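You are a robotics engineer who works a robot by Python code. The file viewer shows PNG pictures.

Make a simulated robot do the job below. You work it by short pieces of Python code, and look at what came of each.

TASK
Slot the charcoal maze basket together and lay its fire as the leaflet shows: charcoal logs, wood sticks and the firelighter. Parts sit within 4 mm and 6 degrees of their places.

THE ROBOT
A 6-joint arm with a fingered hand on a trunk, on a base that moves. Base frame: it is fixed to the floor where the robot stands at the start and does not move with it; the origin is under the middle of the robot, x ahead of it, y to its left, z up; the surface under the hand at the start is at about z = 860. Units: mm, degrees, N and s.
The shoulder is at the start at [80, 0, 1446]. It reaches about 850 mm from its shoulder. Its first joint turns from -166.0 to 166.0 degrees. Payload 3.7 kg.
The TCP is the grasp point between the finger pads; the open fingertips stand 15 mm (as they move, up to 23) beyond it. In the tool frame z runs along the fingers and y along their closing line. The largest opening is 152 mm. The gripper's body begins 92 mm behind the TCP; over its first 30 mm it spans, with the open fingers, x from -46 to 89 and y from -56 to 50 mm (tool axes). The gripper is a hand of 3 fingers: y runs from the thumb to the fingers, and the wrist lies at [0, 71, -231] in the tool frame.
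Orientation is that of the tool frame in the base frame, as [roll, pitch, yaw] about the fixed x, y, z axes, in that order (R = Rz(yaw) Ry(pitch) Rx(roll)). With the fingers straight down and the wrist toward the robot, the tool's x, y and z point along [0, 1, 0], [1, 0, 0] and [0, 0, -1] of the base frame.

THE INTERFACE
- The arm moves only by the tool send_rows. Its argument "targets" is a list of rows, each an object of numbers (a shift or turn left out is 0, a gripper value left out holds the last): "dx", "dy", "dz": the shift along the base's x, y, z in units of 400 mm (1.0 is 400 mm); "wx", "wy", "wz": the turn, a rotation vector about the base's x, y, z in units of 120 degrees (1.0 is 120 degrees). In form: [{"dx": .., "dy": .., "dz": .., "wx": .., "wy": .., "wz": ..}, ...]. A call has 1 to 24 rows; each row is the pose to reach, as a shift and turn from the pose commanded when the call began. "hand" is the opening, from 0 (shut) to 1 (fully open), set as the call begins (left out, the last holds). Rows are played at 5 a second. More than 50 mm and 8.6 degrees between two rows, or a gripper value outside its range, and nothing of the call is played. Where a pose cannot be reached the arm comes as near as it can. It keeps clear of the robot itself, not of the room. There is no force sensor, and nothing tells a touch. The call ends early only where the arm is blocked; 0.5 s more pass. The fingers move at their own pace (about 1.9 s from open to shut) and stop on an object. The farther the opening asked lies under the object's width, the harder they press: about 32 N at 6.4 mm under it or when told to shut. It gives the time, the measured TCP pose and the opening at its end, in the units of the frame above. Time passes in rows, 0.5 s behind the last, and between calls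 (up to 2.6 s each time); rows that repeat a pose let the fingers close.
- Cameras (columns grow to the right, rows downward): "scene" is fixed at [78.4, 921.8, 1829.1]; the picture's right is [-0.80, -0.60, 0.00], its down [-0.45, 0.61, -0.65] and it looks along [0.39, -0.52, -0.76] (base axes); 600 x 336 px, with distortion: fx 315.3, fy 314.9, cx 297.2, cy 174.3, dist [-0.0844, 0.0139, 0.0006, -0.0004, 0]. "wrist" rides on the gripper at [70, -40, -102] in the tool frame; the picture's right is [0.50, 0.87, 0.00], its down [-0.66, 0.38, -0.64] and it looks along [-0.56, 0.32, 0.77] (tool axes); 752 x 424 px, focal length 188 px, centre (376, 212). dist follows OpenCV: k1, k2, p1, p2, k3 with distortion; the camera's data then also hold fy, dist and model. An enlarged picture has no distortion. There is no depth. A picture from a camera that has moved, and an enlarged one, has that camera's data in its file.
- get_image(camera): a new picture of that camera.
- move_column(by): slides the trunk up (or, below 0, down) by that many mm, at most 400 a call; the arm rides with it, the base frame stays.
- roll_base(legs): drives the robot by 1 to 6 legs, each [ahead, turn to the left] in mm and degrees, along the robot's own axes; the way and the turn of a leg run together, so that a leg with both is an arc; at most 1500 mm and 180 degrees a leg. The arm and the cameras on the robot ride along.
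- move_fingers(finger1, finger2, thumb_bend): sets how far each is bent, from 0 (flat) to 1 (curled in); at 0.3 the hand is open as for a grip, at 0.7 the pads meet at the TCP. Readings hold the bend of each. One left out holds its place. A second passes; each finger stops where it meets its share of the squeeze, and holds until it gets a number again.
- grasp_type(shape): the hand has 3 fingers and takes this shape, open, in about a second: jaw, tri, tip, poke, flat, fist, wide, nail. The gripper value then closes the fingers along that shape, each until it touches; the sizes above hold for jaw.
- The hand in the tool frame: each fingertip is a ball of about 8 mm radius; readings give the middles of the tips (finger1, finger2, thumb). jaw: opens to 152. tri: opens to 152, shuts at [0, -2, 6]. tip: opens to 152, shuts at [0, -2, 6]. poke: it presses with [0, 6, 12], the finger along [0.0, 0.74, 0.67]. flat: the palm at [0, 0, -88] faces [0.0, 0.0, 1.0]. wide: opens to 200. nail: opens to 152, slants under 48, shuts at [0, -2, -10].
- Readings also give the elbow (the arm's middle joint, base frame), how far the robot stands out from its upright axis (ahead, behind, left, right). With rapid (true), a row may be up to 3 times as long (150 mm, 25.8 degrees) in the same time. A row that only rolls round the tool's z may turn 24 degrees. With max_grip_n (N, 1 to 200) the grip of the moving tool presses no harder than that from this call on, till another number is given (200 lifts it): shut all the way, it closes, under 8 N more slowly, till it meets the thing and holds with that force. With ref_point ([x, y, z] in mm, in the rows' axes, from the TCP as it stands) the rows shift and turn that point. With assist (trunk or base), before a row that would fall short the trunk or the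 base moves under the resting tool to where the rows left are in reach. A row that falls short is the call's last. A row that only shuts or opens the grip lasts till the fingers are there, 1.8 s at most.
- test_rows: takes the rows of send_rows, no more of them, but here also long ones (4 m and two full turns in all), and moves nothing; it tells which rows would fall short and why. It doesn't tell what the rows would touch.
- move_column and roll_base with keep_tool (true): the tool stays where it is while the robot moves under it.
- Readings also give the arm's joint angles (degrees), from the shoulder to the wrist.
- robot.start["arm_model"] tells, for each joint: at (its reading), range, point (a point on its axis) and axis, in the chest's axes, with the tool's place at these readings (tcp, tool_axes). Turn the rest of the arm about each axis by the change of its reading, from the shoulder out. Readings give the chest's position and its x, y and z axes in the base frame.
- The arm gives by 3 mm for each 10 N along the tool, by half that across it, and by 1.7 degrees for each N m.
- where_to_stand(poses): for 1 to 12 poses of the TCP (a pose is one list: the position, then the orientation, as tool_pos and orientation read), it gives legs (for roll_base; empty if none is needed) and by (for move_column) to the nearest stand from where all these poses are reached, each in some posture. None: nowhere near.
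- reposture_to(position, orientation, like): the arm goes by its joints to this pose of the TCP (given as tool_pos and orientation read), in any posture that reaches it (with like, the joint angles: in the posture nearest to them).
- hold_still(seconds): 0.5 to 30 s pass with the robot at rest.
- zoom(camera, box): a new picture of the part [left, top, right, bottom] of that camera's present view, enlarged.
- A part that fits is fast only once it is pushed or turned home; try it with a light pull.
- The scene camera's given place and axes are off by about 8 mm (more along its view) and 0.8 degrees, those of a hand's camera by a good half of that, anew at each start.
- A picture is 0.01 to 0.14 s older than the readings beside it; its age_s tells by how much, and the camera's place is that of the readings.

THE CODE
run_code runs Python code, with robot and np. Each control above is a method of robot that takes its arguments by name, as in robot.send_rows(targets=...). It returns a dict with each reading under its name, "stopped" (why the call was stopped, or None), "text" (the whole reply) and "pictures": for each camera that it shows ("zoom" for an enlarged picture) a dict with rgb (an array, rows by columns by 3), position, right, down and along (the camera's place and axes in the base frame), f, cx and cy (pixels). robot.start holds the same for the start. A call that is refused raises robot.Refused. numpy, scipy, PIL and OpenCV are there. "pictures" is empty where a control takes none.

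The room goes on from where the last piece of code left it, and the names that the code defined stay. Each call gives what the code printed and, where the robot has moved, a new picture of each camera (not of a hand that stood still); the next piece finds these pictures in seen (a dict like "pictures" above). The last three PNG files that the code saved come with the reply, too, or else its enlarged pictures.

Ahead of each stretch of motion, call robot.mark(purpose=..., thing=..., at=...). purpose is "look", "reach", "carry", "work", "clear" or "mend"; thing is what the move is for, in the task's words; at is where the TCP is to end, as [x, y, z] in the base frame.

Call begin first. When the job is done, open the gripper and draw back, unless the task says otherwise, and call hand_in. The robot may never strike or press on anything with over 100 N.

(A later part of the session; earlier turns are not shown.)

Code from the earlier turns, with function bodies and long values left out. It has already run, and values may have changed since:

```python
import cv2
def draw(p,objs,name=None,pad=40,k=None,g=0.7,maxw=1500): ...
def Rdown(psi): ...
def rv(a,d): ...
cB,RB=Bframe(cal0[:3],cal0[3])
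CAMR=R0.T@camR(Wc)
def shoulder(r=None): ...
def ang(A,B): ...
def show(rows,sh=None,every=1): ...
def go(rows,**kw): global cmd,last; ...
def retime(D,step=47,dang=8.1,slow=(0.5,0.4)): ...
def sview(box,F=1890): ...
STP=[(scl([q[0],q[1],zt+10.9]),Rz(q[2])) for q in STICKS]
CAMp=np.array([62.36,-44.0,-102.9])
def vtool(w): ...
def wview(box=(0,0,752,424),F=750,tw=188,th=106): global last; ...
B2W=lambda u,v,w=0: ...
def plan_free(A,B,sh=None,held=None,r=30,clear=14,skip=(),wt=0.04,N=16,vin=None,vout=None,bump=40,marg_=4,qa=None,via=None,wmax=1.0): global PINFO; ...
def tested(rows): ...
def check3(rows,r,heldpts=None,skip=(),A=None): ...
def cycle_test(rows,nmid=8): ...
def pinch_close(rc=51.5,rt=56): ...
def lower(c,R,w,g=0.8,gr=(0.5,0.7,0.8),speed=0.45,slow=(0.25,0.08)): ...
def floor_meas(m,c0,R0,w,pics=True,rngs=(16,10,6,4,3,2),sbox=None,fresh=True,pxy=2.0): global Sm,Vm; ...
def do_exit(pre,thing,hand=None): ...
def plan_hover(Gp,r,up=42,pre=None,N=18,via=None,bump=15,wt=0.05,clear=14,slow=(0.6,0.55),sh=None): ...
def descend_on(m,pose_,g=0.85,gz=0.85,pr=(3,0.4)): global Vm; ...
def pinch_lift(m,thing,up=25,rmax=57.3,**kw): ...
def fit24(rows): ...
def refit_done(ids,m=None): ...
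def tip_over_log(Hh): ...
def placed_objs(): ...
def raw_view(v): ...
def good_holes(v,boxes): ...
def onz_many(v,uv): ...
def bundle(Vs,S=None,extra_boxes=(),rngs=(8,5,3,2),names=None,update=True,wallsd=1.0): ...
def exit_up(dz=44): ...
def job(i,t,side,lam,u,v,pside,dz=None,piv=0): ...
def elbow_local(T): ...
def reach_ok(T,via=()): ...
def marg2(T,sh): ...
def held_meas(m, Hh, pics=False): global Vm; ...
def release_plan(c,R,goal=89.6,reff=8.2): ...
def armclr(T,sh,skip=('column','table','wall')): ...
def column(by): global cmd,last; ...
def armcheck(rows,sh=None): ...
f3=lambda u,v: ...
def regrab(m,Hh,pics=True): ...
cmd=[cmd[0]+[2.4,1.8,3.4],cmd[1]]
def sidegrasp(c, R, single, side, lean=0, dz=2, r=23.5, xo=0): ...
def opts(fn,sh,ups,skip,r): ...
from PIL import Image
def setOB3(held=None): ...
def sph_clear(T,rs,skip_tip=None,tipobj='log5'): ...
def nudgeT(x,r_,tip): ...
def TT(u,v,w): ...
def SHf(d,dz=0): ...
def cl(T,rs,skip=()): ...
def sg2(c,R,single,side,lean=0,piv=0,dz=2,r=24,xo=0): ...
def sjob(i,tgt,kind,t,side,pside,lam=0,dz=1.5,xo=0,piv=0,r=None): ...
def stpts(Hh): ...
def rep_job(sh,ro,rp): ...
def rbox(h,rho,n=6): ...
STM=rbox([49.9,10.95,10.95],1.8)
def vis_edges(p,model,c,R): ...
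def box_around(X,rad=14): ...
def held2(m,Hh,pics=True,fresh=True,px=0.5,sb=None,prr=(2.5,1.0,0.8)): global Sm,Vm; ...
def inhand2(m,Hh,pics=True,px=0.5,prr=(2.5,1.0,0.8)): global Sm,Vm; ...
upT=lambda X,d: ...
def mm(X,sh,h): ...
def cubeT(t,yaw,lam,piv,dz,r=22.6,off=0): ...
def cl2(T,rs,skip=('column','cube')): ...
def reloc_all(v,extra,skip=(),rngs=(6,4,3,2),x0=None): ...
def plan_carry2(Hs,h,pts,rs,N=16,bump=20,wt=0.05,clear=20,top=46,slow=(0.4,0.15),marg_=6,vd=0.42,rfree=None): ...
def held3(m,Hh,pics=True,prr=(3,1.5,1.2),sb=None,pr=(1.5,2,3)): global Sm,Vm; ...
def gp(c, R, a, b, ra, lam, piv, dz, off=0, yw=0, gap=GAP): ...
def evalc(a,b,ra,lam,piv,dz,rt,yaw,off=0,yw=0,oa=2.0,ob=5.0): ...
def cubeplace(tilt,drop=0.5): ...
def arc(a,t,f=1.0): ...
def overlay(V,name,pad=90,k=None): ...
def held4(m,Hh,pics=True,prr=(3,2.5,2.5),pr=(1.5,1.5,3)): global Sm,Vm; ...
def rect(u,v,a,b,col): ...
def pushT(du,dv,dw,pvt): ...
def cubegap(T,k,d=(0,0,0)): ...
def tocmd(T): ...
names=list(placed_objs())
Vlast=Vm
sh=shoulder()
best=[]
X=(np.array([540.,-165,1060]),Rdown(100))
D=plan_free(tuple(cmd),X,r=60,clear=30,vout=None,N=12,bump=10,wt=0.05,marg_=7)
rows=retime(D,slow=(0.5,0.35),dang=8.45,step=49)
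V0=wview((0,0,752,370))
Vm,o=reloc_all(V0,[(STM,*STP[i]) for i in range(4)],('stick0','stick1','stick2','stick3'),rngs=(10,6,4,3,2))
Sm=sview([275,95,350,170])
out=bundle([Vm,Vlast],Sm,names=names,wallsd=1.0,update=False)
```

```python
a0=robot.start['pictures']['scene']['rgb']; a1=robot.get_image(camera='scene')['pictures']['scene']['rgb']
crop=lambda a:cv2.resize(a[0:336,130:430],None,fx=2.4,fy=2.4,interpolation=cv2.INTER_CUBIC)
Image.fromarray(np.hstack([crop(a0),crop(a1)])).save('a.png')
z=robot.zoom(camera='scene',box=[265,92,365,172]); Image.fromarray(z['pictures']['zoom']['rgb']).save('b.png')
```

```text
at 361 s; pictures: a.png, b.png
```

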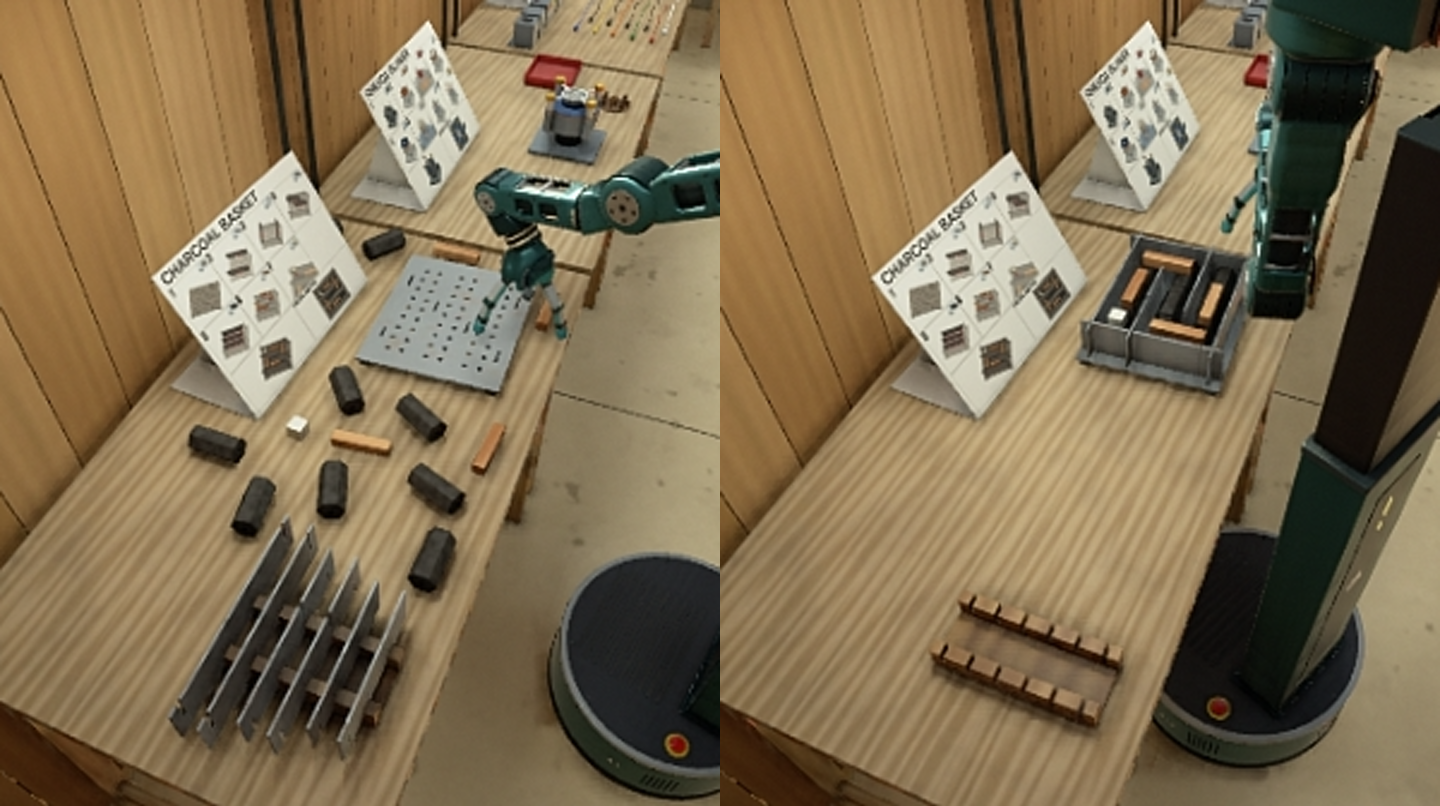

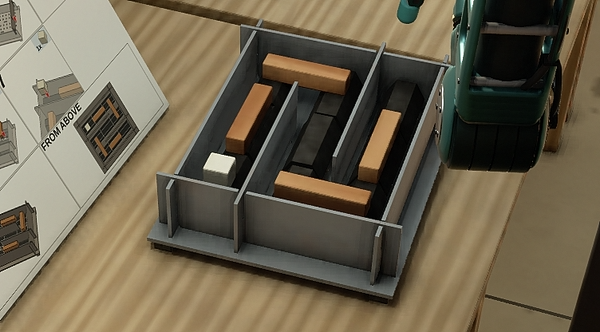

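Request:
hand_in()

```text
Handed in.
```

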